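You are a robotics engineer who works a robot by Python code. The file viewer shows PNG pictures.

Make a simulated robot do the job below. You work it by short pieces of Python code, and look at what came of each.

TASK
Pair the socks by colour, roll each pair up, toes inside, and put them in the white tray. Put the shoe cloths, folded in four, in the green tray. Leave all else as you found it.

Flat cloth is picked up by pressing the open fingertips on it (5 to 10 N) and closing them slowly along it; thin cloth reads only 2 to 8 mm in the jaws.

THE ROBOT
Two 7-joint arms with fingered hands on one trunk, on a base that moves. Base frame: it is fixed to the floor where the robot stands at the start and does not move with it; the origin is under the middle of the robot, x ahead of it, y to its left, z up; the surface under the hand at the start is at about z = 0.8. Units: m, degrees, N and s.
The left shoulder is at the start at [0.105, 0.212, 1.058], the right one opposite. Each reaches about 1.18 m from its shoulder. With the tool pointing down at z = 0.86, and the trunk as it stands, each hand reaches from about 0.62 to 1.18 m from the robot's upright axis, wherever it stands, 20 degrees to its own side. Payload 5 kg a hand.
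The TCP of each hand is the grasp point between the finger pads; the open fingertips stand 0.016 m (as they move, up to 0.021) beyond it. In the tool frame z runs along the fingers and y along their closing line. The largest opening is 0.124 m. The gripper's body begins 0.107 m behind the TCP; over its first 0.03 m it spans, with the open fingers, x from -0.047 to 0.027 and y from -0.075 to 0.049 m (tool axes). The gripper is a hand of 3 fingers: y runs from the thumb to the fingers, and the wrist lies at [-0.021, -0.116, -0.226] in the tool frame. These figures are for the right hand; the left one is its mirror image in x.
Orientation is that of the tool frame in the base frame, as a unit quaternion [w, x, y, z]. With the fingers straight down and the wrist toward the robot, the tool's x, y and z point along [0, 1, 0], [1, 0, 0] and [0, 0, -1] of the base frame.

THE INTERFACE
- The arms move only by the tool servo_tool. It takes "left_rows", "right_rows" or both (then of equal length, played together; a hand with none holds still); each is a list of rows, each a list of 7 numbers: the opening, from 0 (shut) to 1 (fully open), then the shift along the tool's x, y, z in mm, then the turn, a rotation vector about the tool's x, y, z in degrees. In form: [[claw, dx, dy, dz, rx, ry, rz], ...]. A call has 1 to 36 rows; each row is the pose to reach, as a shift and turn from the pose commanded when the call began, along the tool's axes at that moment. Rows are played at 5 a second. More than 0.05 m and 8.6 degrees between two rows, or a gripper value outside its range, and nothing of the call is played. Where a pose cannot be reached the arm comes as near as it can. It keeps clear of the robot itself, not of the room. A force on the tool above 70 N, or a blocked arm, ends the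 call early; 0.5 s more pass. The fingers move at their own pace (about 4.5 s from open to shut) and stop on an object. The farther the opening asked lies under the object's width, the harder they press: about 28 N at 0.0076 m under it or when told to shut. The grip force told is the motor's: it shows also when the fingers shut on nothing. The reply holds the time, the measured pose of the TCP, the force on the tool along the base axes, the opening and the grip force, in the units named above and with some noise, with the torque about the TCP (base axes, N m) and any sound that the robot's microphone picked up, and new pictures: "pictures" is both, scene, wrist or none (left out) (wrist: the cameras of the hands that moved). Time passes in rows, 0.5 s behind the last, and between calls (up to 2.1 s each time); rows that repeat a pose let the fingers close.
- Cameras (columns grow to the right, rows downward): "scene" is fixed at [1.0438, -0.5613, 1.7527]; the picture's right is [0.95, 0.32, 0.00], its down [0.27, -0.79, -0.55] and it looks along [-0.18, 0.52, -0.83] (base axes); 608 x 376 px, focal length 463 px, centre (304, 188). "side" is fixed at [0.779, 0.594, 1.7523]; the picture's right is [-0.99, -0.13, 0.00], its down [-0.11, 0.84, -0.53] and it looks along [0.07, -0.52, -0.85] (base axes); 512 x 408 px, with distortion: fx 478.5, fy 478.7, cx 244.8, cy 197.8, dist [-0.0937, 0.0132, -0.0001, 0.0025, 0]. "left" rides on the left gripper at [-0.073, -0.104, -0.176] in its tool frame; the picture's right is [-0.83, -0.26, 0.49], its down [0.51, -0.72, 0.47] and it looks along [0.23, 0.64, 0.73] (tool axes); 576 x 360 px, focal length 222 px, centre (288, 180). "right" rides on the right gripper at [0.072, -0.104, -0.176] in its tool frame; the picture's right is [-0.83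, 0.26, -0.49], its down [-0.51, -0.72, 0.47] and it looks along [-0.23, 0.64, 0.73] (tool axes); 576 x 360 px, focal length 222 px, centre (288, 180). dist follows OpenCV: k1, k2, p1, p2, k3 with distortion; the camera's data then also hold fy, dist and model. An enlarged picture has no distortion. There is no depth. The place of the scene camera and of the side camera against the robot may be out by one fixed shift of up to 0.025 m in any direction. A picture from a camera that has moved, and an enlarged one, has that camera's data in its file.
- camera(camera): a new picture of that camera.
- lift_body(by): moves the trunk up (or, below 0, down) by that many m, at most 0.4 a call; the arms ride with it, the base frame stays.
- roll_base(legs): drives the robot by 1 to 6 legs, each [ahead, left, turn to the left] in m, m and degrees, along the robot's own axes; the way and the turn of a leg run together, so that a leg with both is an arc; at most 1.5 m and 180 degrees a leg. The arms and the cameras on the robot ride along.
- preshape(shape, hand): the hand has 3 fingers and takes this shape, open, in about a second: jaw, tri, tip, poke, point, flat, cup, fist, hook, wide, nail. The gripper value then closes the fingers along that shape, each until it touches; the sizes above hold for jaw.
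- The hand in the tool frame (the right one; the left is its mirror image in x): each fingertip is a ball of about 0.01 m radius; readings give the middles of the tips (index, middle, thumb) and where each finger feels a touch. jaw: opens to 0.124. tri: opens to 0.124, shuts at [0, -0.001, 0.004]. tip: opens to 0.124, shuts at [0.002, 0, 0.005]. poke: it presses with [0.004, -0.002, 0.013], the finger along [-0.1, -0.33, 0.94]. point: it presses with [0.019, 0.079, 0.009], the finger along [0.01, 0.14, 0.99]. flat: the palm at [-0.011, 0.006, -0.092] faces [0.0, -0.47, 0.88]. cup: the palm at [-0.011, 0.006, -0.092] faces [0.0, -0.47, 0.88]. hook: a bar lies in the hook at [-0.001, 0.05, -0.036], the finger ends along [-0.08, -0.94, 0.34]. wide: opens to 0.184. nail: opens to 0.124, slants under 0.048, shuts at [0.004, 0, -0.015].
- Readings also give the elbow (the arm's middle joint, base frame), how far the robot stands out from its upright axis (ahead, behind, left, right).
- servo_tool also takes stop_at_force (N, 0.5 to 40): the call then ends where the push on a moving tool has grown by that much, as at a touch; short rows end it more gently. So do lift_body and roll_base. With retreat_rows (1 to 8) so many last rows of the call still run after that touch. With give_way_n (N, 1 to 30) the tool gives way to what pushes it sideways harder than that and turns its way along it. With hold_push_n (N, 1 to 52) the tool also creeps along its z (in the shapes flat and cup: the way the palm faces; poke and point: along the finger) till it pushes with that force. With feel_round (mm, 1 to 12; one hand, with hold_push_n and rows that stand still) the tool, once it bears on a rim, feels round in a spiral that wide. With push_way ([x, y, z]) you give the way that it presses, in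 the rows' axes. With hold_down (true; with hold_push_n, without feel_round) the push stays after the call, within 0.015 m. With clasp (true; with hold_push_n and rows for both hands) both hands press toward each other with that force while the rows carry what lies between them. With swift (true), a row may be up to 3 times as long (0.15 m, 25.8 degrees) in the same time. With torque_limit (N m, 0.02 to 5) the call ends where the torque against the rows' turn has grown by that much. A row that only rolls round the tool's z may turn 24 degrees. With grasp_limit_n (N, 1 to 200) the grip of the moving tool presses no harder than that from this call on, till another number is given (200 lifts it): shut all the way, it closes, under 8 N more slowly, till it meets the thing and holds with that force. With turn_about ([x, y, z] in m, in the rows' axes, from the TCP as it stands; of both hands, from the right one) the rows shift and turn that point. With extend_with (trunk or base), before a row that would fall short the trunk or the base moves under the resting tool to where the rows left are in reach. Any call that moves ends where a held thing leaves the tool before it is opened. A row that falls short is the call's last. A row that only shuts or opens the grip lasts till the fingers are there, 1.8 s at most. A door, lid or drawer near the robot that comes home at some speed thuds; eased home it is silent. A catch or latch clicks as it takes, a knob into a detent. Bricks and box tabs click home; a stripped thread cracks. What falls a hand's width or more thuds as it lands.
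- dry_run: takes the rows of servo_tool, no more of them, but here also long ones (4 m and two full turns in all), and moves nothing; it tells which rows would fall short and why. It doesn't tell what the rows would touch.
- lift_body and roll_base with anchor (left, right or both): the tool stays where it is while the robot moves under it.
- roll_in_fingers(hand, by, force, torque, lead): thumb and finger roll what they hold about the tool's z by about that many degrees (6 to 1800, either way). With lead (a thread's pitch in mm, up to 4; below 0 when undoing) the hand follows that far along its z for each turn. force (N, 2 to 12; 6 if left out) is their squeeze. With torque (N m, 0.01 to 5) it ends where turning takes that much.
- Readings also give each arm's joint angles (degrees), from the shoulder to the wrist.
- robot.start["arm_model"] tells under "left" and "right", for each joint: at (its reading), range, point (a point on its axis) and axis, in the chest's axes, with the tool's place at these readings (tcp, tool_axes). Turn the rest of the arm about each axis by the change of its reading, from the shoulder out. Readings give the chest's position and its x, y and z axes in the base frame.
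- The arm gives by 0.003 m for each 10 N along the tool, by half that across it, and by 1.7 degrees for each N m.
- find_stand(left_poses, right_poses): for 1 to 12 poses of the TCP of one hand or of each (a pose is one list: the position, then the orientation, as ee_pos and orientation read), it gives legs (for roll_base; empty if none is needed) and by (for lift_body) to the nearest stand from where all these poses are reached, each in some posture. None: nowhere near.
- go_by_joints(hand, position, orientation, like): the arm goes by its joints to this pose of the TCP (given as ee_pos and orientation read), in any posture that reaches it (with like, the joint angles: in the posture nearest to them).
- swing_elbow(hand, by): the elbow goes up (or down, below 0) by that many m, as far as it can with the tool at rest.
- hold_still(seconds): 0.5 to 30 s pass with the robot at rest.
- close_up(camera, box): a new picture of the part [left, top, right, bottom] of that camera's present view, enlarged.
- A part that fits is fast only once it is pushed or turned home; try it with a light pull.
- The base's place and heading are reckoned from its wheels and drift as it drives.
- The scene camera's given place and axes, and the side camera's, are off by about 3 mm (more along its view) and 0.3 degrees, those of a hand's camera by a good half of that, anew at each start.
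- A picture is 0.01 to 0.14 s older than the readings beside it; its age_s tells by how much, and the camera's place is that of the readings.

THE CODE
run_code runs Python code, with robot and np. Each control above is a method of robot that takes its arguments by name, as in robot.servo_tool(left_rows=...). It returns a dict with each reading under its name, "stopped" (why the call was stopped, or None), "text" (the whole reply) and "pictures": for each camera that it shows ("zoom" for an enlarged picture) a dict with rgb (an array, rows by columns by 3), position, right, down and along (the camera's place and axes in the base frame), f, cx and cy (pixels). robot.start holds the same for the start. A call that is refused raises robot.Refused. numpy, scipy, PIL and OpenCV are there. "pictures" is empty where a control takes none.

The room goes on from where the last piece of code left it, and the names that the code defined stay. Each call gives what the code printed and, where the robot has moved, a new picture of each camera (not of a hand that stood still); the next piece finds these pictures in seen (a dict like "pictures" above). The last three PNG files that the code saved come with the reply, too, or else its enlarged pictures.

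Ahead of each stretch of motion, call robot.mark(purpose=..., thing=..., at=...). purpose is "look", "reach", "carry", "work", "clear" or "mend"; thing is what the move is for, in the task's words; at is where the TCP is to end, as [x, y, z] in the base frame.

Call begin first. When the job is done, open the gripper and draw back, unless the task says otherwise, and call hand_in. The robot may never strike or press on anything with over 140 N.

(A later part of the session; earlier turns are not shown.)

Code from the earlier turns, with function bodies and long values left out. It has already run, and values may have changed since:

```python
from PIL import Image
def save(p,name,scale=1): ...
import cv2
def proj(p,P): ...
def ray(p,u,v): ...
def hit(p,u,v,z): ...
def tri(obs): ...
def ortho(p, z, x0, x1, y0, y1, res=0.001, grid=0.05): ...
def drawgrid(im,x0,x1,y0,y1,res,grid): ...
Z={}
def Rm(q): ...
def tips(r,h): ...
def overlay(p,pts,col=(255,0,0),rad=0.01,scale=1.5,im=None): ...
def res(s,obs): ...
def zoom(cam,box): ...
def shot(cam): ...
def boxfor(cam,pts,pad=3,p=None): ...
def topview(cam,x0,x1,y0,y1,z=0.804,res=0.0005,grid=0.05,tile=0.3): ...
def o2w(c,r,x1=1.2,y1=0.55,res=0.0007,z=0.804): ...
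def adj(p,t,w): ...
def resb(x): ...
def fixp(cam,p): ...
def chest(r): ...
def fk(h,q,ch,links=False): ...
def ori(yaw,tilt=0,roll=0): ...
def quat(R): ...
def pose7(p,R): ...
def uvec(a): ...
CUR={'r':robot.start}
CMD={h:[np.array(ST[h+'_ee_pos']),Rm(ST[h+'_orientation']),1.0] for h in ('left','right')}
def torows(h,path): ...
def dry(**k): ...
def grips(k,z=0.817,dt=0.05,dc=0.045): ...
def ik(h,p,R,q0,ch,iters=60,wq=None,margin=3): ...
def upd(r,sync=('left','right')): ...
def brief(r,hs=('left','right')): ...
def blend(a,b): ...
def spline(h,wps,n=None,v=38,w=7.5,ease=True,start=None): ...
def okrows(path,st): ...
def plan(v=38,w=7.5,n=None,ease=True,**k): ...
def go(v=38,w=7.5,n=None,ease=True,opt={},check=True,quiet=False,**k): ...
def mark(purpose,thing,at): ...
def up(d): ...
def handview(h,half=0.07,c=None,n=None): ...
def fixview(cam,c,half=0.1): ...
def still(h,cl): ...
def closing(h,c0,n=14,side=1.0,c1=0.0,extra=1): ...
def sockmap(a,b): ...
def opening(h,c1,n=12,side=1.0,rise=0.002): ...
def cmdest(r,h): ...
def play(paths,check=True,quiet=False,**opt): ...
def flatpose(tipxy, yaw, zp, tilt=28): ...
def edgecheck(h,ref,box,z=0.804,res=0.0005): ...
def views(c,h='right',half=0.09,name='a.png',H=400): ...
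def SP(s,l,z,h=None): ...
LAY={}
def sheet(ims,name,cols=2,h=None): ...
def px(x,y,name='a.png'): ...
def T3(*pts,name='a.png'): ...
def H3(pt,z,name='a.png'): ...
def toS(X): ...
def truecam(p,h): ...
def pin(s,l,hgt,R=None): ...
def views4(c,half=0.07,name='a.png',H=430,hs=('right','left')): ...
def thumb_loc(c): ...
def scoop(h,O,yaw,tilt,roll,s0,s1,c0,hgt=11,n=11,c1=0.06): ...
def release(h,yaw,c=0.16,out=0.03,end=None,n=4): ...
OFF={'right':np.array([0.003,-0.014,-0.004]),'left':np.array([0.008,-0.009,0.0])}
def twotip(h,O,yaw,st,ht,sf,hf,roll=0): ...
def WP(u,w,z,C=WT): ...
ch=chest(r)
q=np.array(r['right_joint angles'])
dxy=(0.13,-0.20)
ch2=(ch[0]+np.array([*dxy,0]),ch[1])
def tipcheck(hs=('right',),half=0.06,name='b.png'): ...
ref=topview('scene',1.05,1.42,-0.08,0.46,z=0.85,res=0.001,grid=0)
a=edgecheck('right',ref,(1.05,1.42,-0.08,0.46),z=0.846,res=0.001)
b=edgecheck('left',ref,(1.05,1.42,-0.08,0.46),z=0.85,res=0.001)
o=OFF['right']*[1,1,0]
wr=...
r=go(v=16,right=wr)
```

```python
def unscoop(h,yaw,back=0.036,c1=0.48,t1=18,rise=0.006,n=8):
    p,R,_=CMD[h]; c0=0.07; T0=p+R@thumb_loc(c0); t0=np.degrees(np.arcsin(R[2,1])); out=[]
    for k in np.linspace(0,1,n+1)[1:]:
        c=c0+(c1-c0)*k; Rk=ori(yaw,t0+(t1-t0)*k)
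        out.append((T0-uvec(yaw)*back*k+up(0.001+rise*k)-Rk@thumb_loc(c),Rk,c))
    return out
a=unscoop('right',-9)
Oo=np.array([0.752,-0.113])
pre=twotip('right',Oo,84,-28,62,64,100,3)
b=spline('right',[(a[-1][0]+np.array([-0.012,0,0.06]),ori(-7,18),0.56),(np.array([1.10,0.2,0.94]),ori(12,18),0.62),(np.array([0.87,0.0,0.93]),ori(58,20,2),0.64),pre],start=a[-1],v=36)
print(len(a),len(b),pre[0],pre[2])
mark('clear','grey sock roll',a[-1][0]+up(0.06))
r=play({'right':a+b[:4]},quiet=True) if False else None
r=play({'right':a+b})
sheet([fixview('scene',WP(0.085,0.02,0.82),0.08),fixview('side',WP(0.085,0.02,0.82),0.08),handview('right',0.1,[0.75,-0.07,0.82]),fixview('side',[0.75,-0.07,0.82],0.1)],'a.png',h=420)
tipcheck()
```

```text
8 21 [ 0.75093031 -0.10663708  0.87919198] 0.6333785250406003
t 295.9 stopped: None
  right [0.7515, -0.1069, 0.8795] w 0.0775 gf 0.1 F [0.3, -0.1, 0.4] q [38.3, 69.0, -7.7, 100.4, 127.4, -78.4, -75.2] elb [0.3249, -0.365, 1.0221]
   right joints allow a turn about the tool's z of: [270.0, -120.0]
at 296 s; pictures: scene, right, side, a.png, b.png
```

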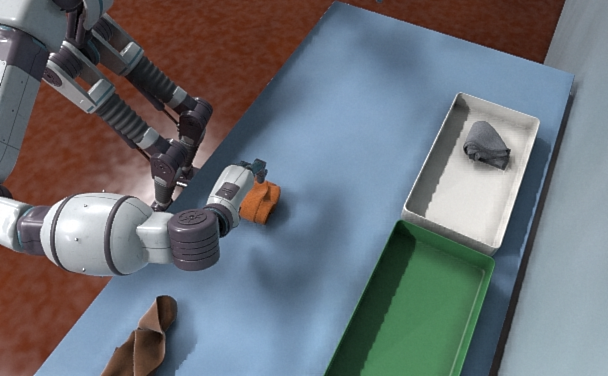

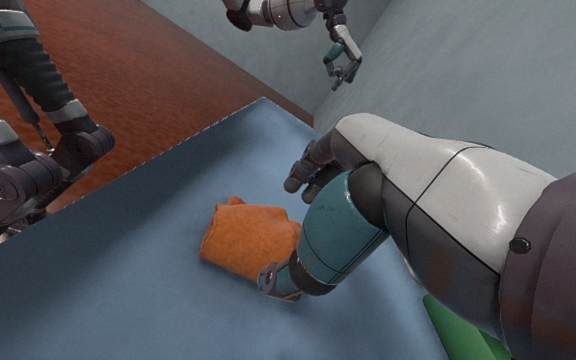

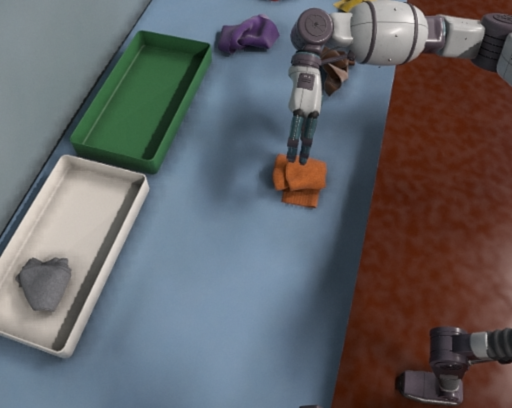

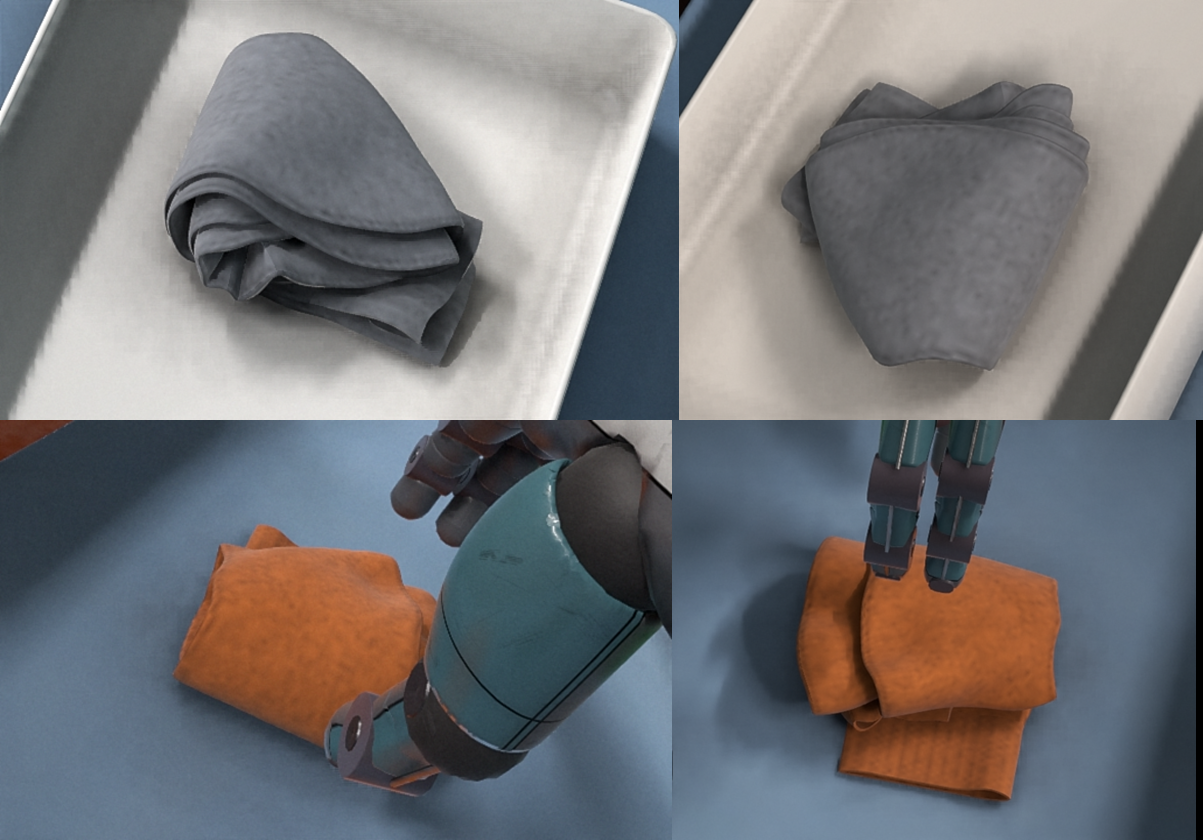

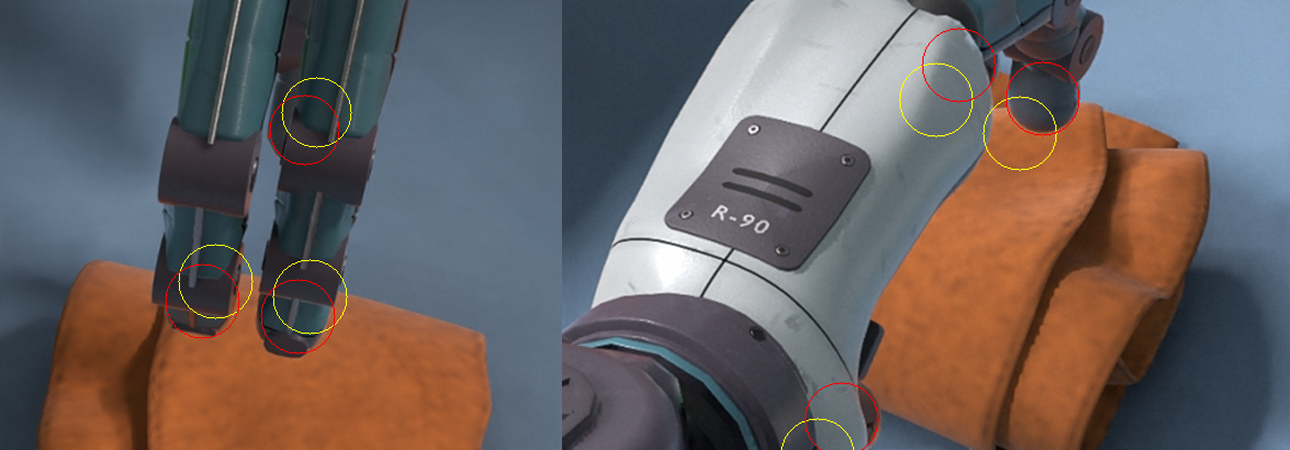

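```python
Oo=np.array([0.751,-0.113])
k0=twotip('right',Oo,84,-20,11,62,42,3)
p=spline('right',[k0],v=20)
rows=[twotip('right',Oo,84,s,11,sf,hf,3) for s,sf,hf in zip(np.linspace(-20,35,14)[1:],np.linspace(62,59,14)[1:],np.linspace(38,27.5,14)[1:])]
rows+=[(rows[-1][0],rows[-1][1],0.0)]*2
mark('reach','orange sock roll',rows[-1][0])
r=play({'right':p+rows})
views4(np.array([0.75,-0.06,0.82]),0.10,'a.png')
```

```text
t 300.3 stopped: None
  right [0.7518, -0.0789, 0.817] w 0.0198 gf 27.9 F [0.2, -1.0, 3.6] q [35.3, 60.8, -8.4, 94.7, 132.1, -78.9, -84.0] elb [0.3199, -0.3349, 0.9559]
   left_mean force: [0.24, -0.62, 0.21] | right_mean force: [0.16, -1.09, 3.64] | right joints allow a turn about the tool's z of: [70.0, -110.0]
Traceback (most recent call last):
  File "code106", line 8, in <module>
    views4(np.array([0.75,-0.06,0.82]),0.10,'a.png')
    ~~~~~~^^^^^^^^^^^^^^^^^^^^^^^^^^^^^^^^^^^^^^^^^^
  File "code39", line 9, in views4
    V=[fixview('scene',c,half),fixview('side',c,half)]+[truecam(handview(h,half*0.85,c=c),h) for h in hs]
                                                                ~~~~~~~~^^^^^^^^^^^^^^^^^
  File "code17", line 58, in handview
    return zoom(h,[max(0,u-a*1.6),max(0,v-a),min(576,u+a*1.6),min(360,v+a)])
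  File "code9", line 7, in zoom
    return fixp(cam,robot.close_up(camera=cam,box=[int(round(b)) for b in box])['pictures']['zoom'])
                    ~~~~~~~~~~~~~~^^^^^^^^^^^^^^^^^^^^^^^^^^^^^^^^^^^^^^^^^^^^^
Refused: 983 is not a number from 0 to 576
at 301 s; pictures: scene, right, side, 766_zoom.png, 767_zoom.png, 769_zoom.png
```

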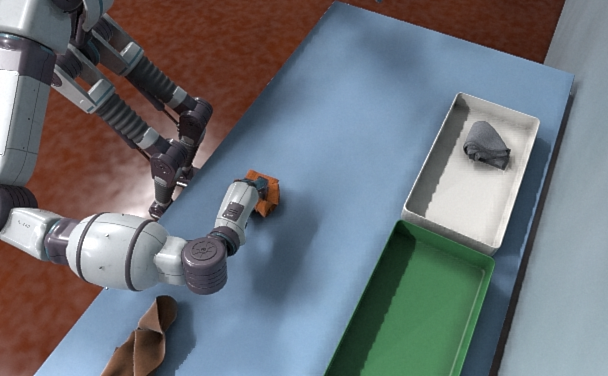

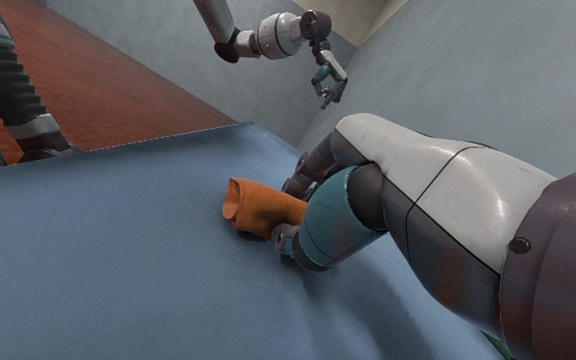

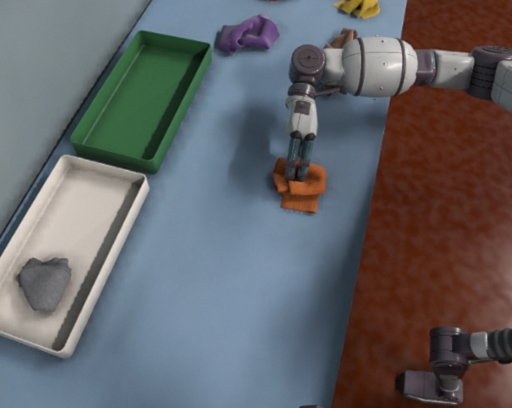

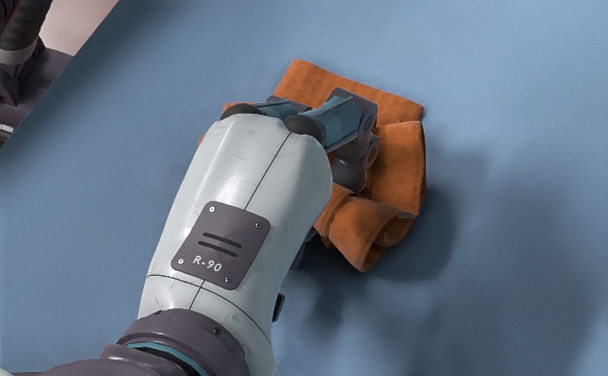

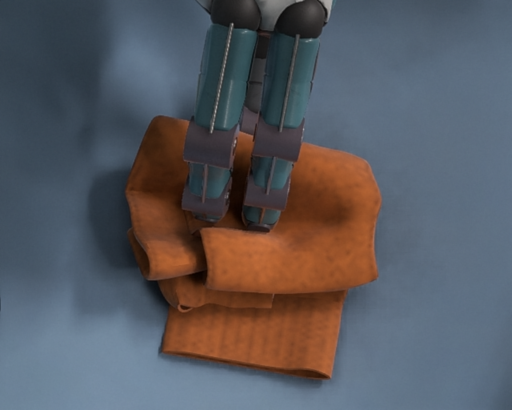

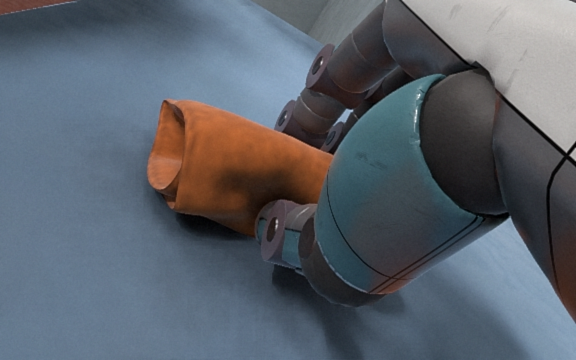

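```python
p0=CMD['right'][0].copy(); o=OFF['right']*[1,1,0]
wr=[(p0+np.array([0.006,0.014,0.06]),ori(78,32,3),0),(np.array([0.90,0.0,0.97]),ori(45,30,0),0),(np.array([1.13,0.08,0.985]),ori(0,31,0),0),(WP(-0.09,0.055,0.965)+o,ori(-9,32),0),(WP(-0.09,0.072,0.93)+o,ori(-9,33),0)]
mark('carry','orange sock roll',WP(-0.09,0.0,0.83))
r=go(v=34,right=wr)
views4(WP(-0.09,0.06,0.87),0.11,'a.png',hs=('right',))
```

```text
t 305.6 stopped: None
  right [1.2858, 0.0853, 0.9302] w 0.013 gf 27.9 F [-0.1, -0.3, -0.3] q [85.8, 18.0, -35.2, 65.9, -1.0, -48.9, 42.1] elb [0.661, -0.0491, 0.9512]
   right joints allow a turn about the tool's z of: [90.0, -100.0]
at 306 s; pictures: scene, right, side, a.png
```

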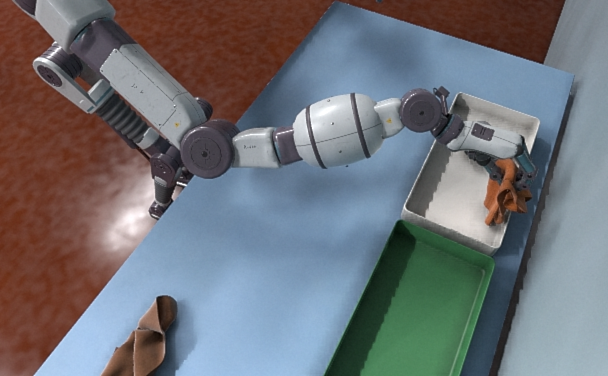

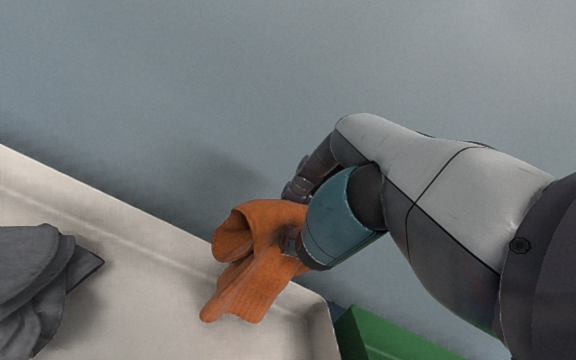

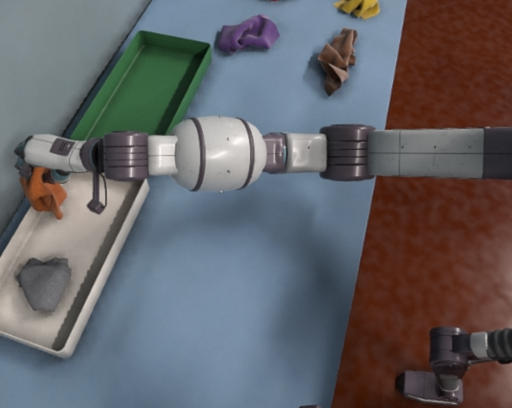

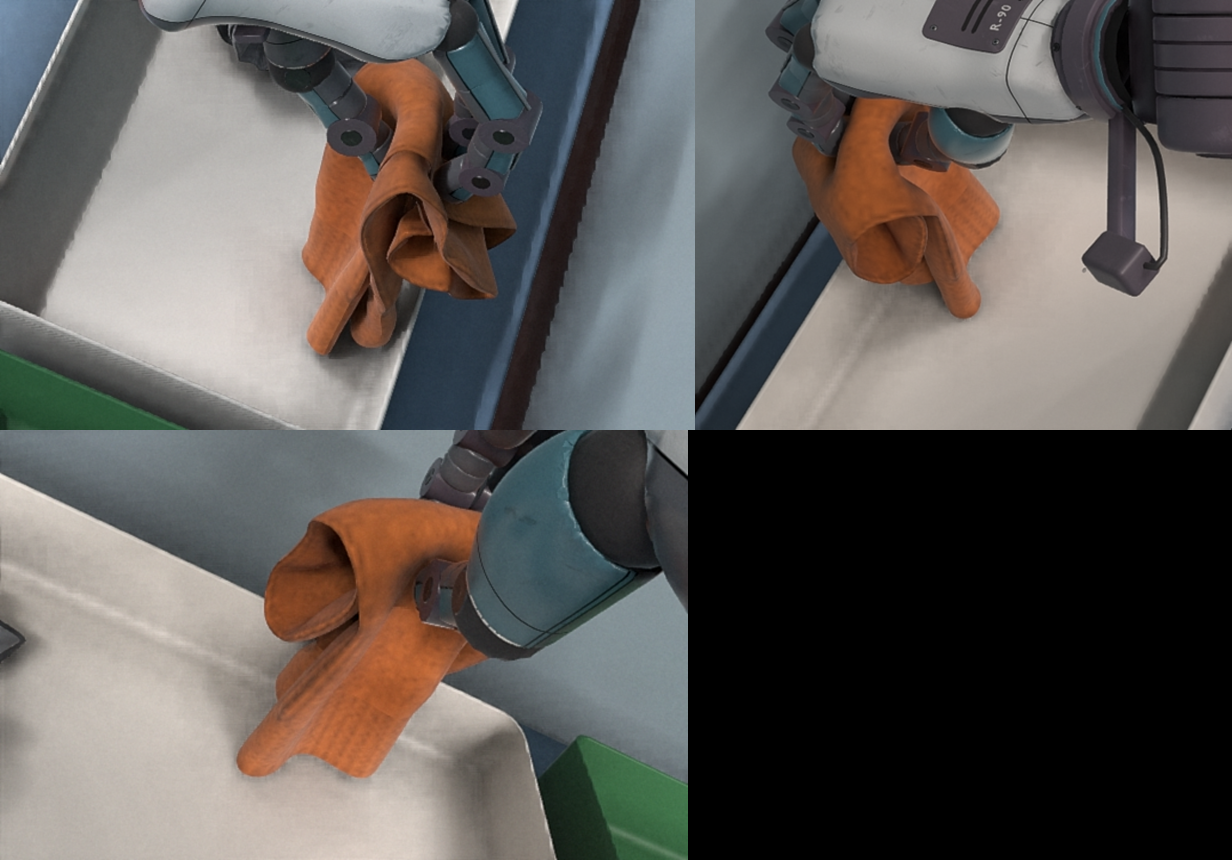

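```python
o=OFF['right']*[1,1,0]
wr=[(WP(-0.088,0.068,0.899)+o,ori(-9,33),0),(WP(-0.088,0.03,0.878)+o,ori(-9,31),0),(WP(-0.088,0.004,0.853)+o,ori(-9,27),0),(WP(-0.088,0.0,0.832)+o,ori(-9,20),0)]
r=go(v=16,right=wr)
views4(WP(-0.088,0.03,0.82),0.1,'a.png',hs=('right',))
```

```text
t 308.9 stopped: None
  right [1.2157, 0.0977, 0.8323] w 0.0127 gf 27.3 F [0.2, -0.4, 0.7] q [79.3, 19.6, -35.3, 72.3, 6.0, -58.9, 39.7] elb [0.629, -0.0609, 0.91]
   right joints allow a turn about the tool's z of: [100.0, -100.0]
at 309 s; pictures: scene, right, side, a.png
```

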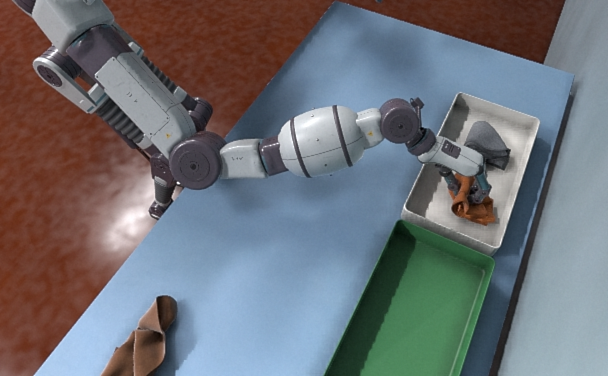

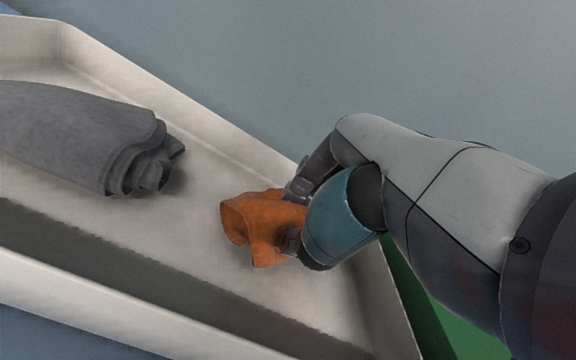

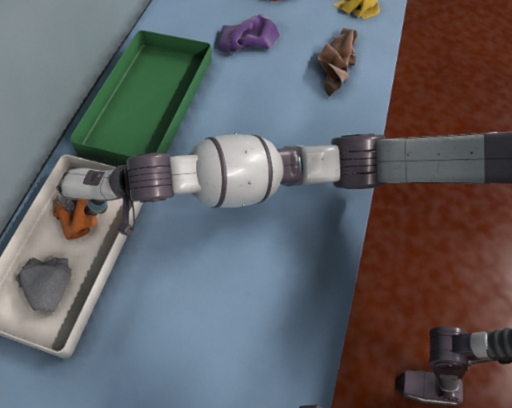

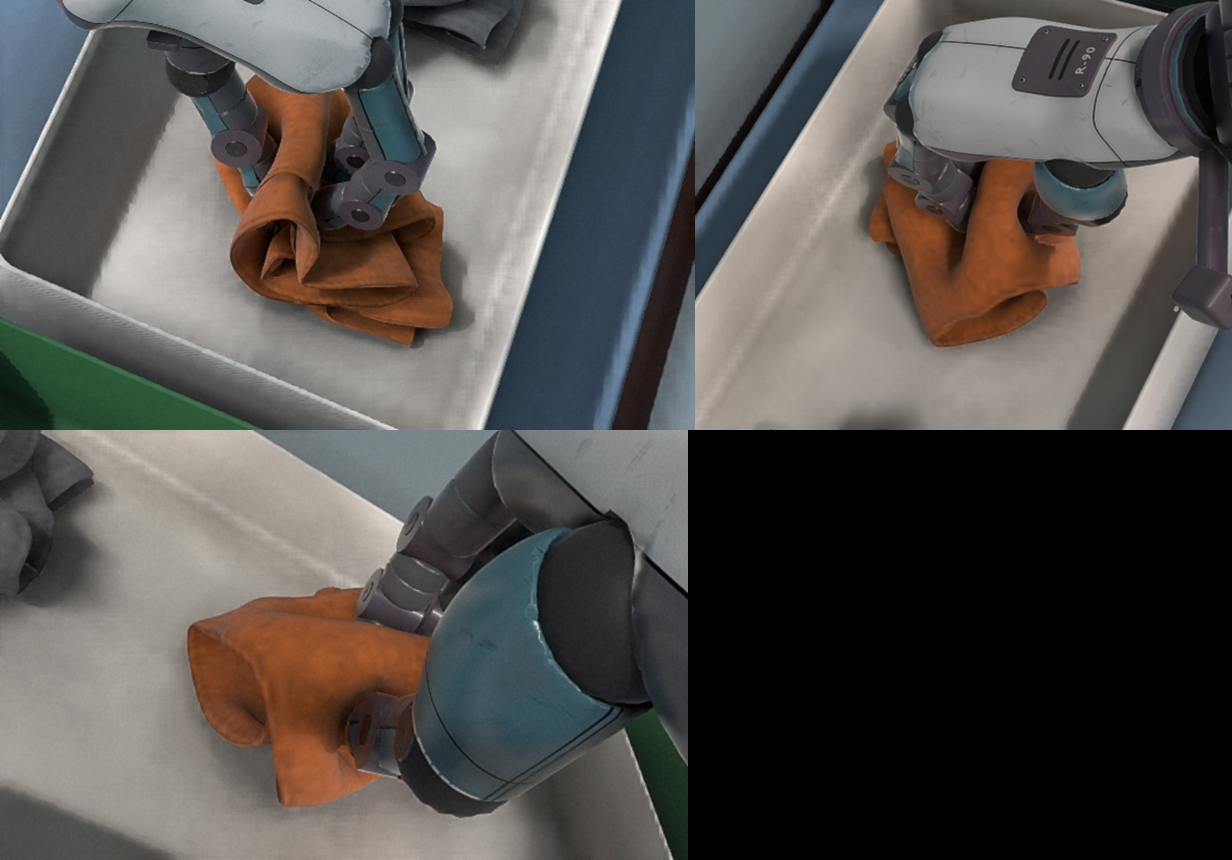

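```python
a=zoom('side',[300,15,390,105]); b=zoom('scene',[80,280,220,376]); c=zoom('side',[205,0,295,70]); d=zoom('side',[320,0,400,50])
sheet([a,b,c,d],'a.png',h=480)
sheet([Z['pur_r'],Z['rcl'],Z['other']],'b.png',h=400)
print(list(Z))
```

```text
['sc1', 'si1', 'r1', 'l1', 'si2', 'l2', 'sceneright', 'sceneleft', 'sideright', 'sideleft', 'rcl', 'pur_r', 'other', 'a', 'b', 'c', 'd', 'v']
at 309 s; pictures: a.png, b.png
```

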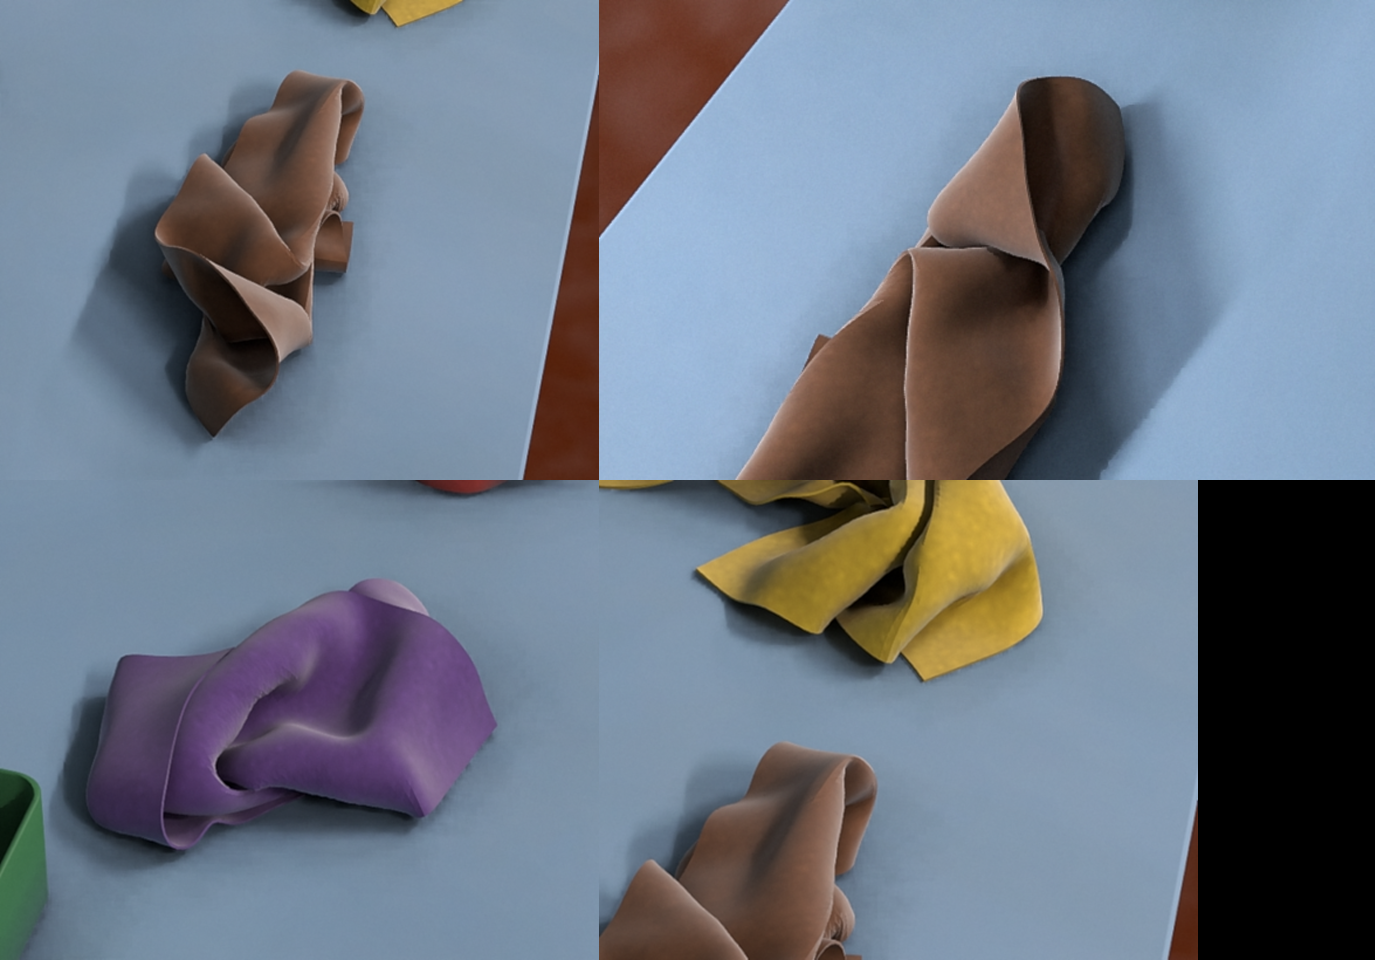

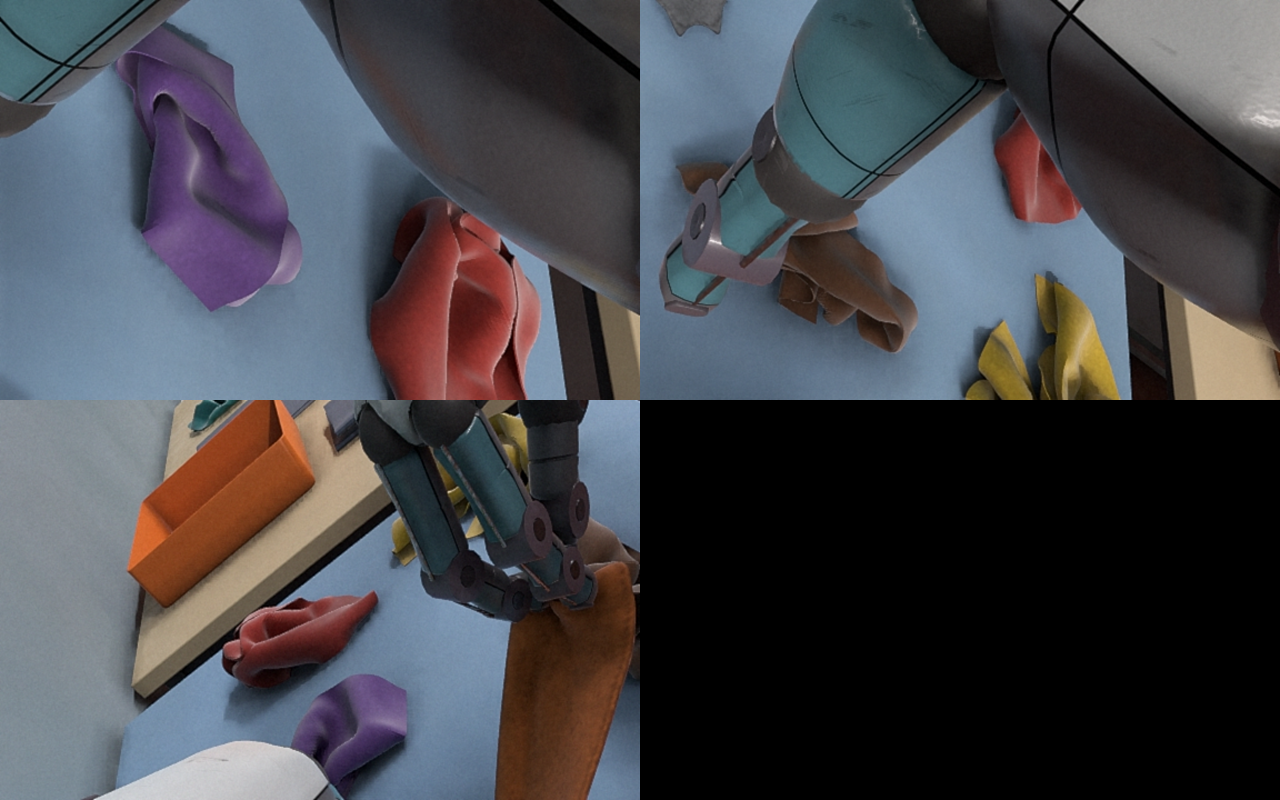

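```python
a=zoom('side',[305,35,380,100]); b=zoom('scene',[95,290,200,376])
sheet([a,b],'a.png',h=600)
print(LAY['a.png'][0][1:],LAY['a.png'][1][1:])
```

```text
(0, 0, 1.4634146341463414, 749, 600) (749, 0, 1.5957446808510638, 970, 600)
at 309 s; pictures: a.png
```

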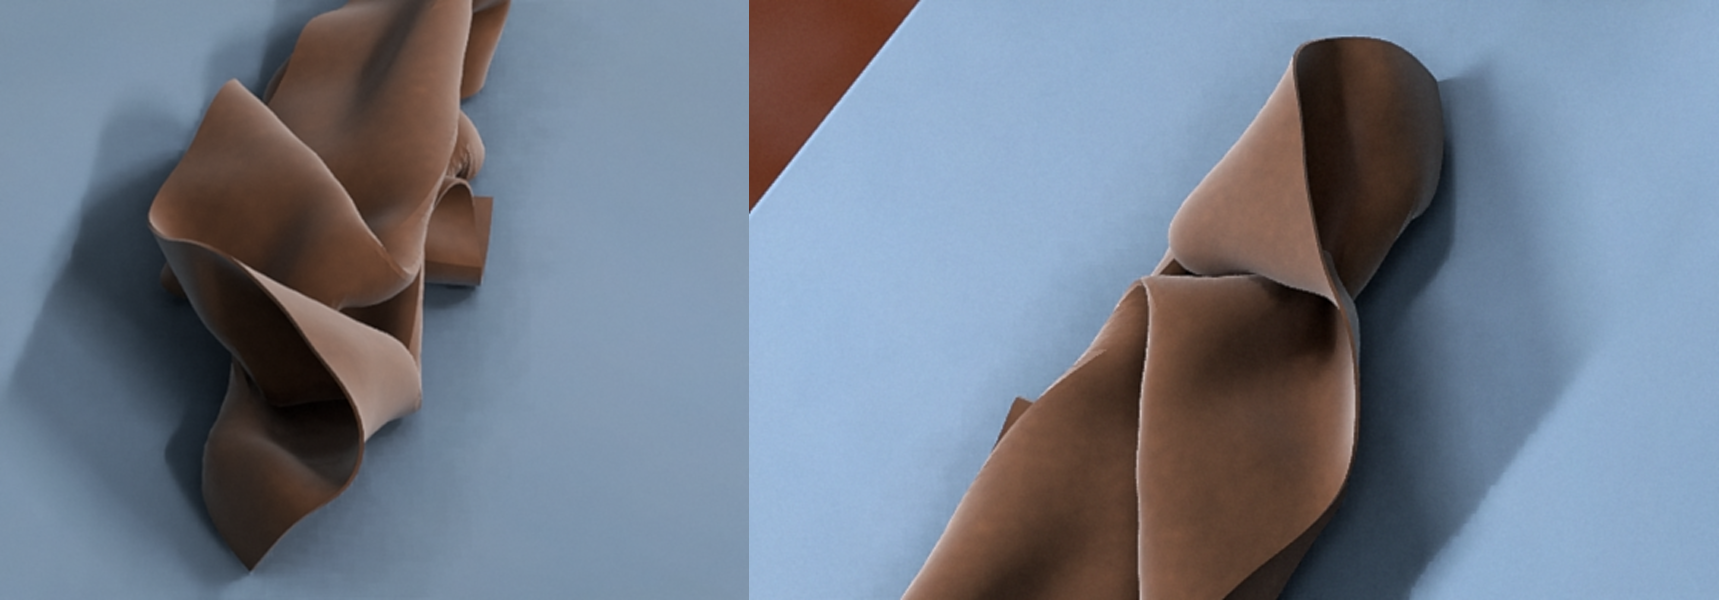

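```python
def epi(pts,name='a.png',out='b.png',zs=(0.80,0.90),n=11):
    """draw the rays of sheet points into the other panels, ticks every 1 cm"""
    im=np.array(Image.open(name).convert('RGB')) if False else None
    lay=LAY[name]; W=max(l[1]+l[4] for l in lay); H=max(l[2]+l[5] for l in lay); im=np.zeros((H,W,3),np.uint8)
    for p,x0,y0,s,w,h in lay: im[y0:y0+h,x0:x0+w]=cv2.resize(p['rgb'],(w,h),interpolation=cv2.INTER_CUBIC)
    cols=[(255,255,0),(0,255,0),(255,0,255),(0,255,255),(255,80,80),(255,255,255)]
    for k,pt in enumerate(pts):
        c=cols[k%6]; cv2.circle(im,tuple(int(a) for a in pt),5,c,1)
        for z in np.linspace(*zs,n):
            X=H3(pt,z,name)
            for p,x0,y0,s,w,h in lay:
                if x0<=pt[0]<x0+w and y0<=pt[1]<y0+h: continue
                u,v,d=proj(p,X)
                if d>0 and 0<=u*s<w and 0<=v*s<h: cv2.circle(im,(int(x0+u*s),int(y0+v*s)),4 if abs((z*100)%5)<1e-6 or abs((z*100)%5-5)<1e-6 else 2,c,-1)
    save(im,out)
epi([(250,572),(233,78),(150,215),(1340,305),(1297,55),(1142,280)])
print(T3((250,572),(1440,80)))
```

```text
(array([ 0.6917, -0.3386,  0.8033]), array([0.0004, 0.0004]))
at 309 s; pictures: b.png
```

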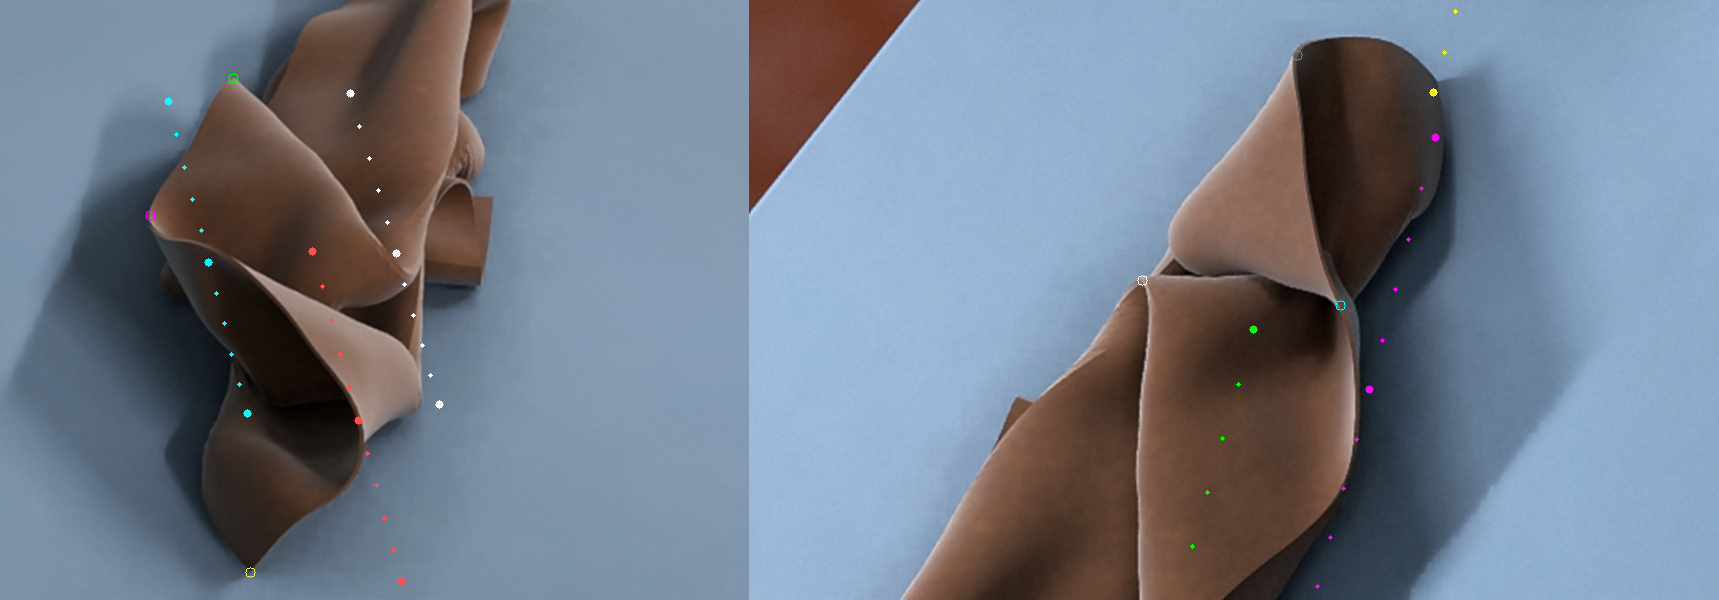

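```python
a=unscoop('right',-9,back=0.032,c1=0.5,t1=14,rise=0.016)
b=spline('right',[(a[-1][0]+np.array([-0.010,0,0.06]),ori(-7,15),0.56),(np.array([1.07,0.06,0.955]),ori(15,20),0.5),(np.array([0.80,-0.07,0.965]),ori(88,32),0.45)],start=a[-1],v=36)
print(len(a),len(b))
mark('clear','orange sock roll',b[-1][0])
r=play({'right':a+b})
sheet([fixview('scene',WP(-0.085,0.02,0.82),0.08),fixview('side',WP(-0.085,0.02,0.82),0.08),fixview('scene',WP(0,0.0,0.82),0.2),fixview('side',WP(0,0.0,0.82),0.2)],'a.png',h=420)
```

```text
8 18
t 314.6 stopped: None
  right [0.7998, -0.0701, 0.9656] w 0.0567 gf 0.0 F [0.4, -0.8, 0.7] q [51.6, 56.1, -3.7, 96.4, 125.7, -88.9, -66.5] elb [0.3949, -0.316, 0.9519]
   right joints allow a turn about the tool's z of: [270.0, -110.0]
at 315 s; pictures: scene, right, side, a.png
```

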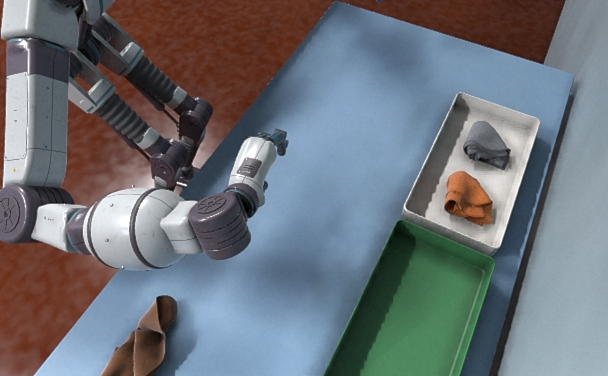

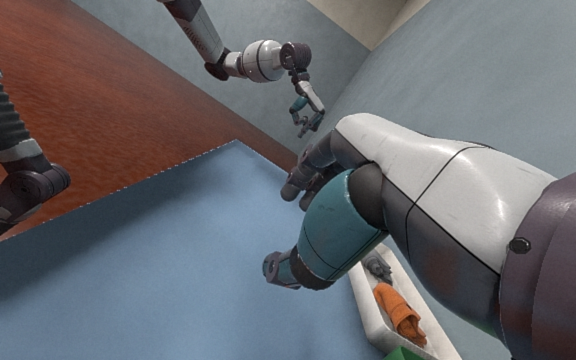

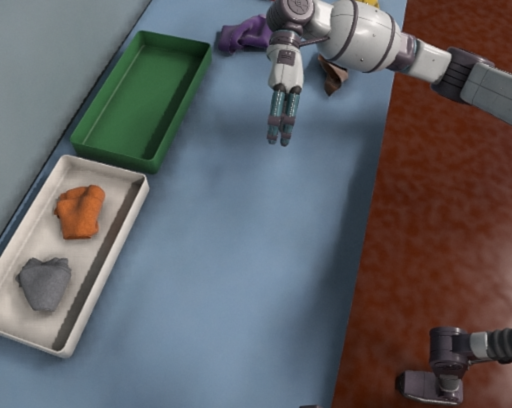

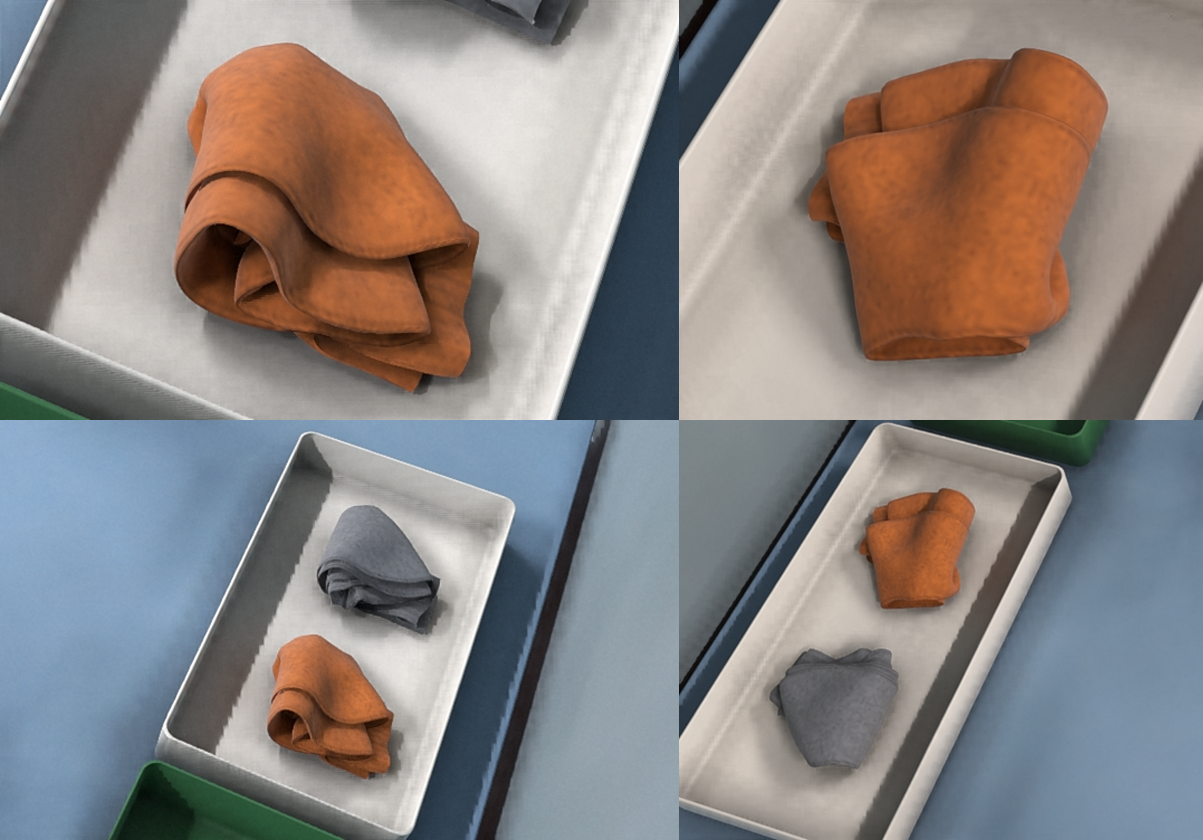

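```python
mark('reach','brown shoe cloth',[0.70,-0.53,0.965])
r=upd(robot.preshape(shape='jaw',hand='left')); CMD['left'][2]=1.0
r=upd(robot.roll_base(legs=[[-0.10,-0.47,0]])); brief(r); print(r['robot x, y, heading'])
tipcheck(('left','right'),half=0.09)
```

```text
t 320.6 stopped: None
  left [0.7866, 0.082, 0.9995] w 0.1228 gf 0.1 F [0.2, -0.8, 0.3] q [75.5, 59.9, -35.2, 127.3, 47.6, -76.7, 42.2] elb [0.3711, 0.4462, 1.0281]
  right [0.7017, -0.5308, 0.9649] w 0.0567 gf 0.0 F [-0.3, -0.1, 0.6] q [51.6, 56.1, -3.8, 96.4, 125.7, -88.9, -66.4] elb [0.297, -0.7769, 0.9519]
[0.0875, -0.1717, -0.1]
at 321 s; pictures: scene, right, left, side, b.png
```

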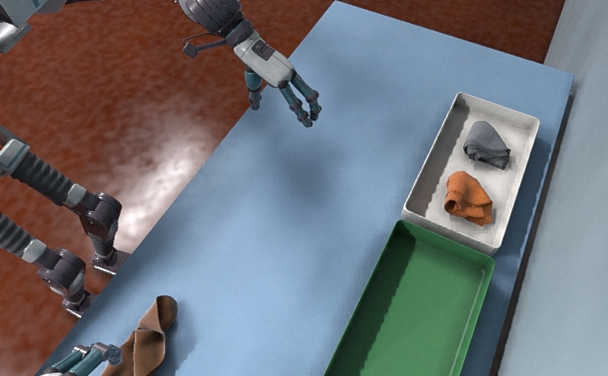

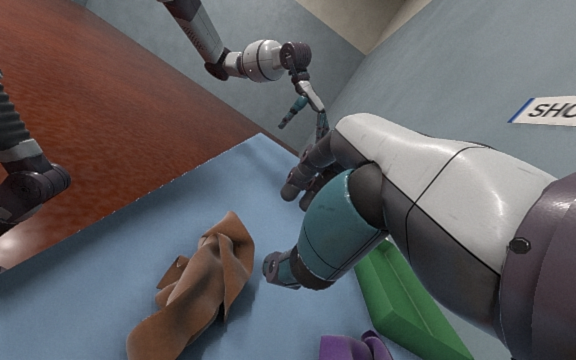

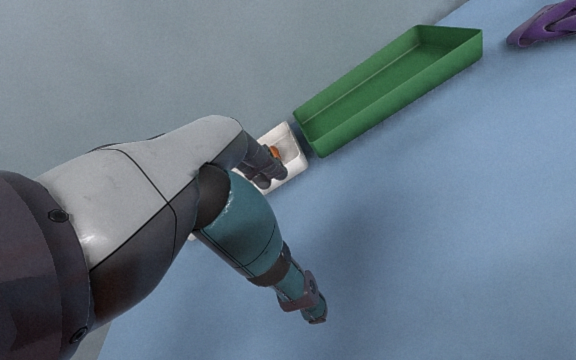

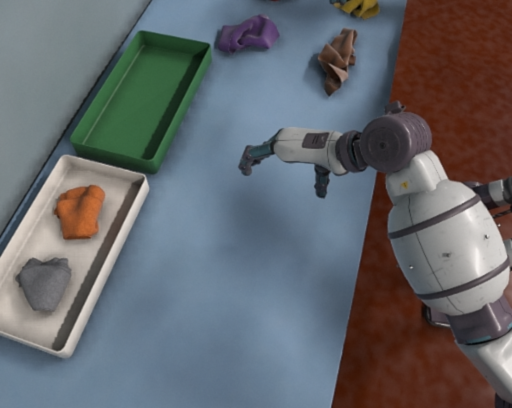

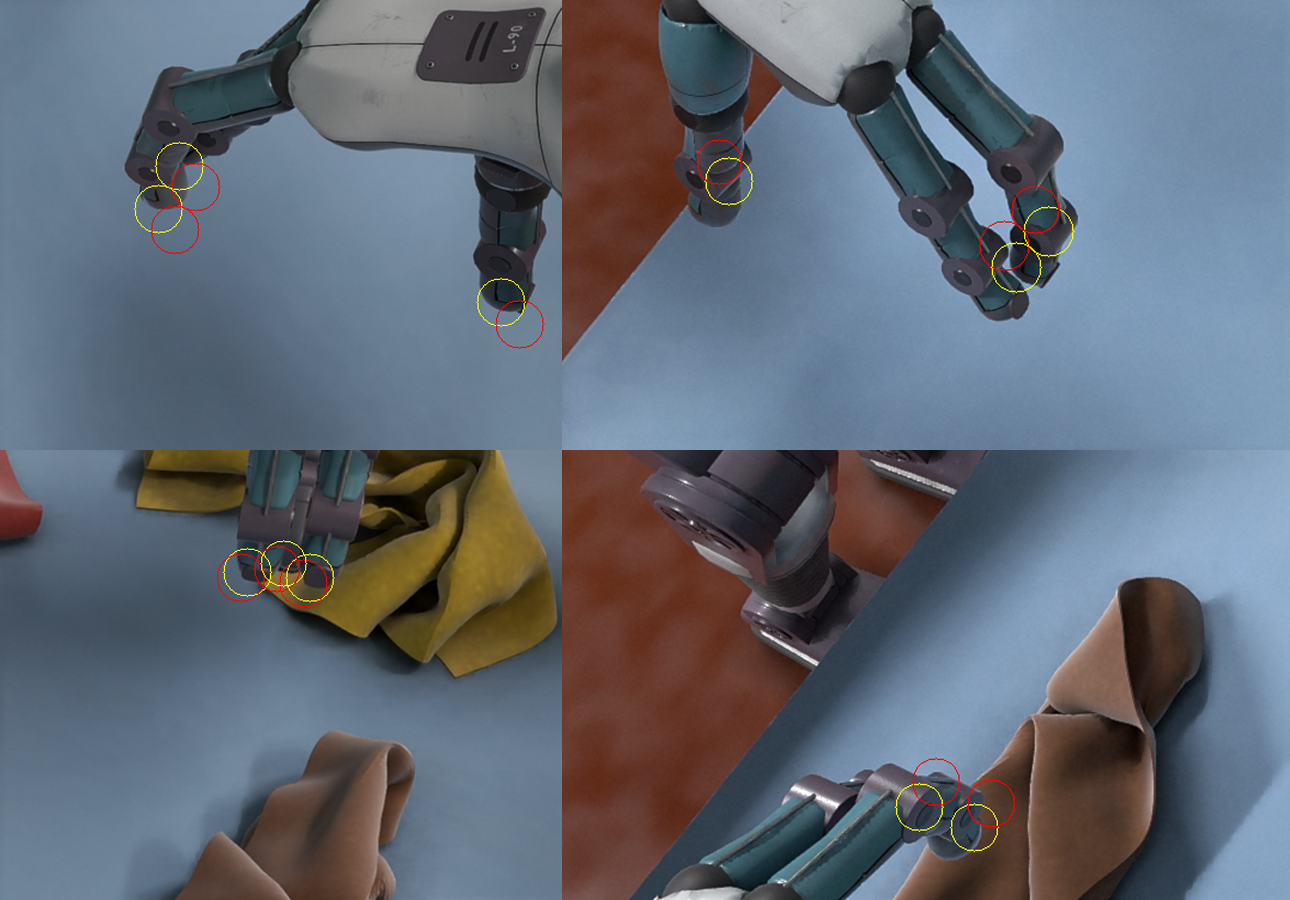

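```python
r=CUR['r']
X=T3((503,287),(713,200),name='b.png'); print('L thumb',X,tips(r,'left')[2]-X[0])
X=T3((160,186),(1038,262),name='b.png'); print('L middle',X,tips(r,'left')[1]-X[0])
X=T3((252,562),(957,832),name='b.png'); print('R middle',X,tips(r,'right')[1]-X[0])
A=handview('right',0.085,[0.68,-0.44,0.85])
sheet([zoom('side',[305,35,380,100]),zoom('scene',[95,290,200,376]),A,handview('right',0.16,[0.66,-0.46,0.83])],'a.png',h=450)
```

```text
L thumb (array([0.7158, 0.0834, 0.9806]), array([0.0013, 0.0013])) [0.00189865 0.00983904 0.00244466]
L middle (array([0.8604, 0.0709, 1.0062]), array([0.0003, 0.0003])) [-0.00079377  0.0139443   0.00330402]
R middle (array([ 0.7163, -0.5001,  0.9842]), array([0.0016, 0.0016])) [ 0.00265746  0.00355744 -0.00302095]
at 321 s; pictures: a.png
```

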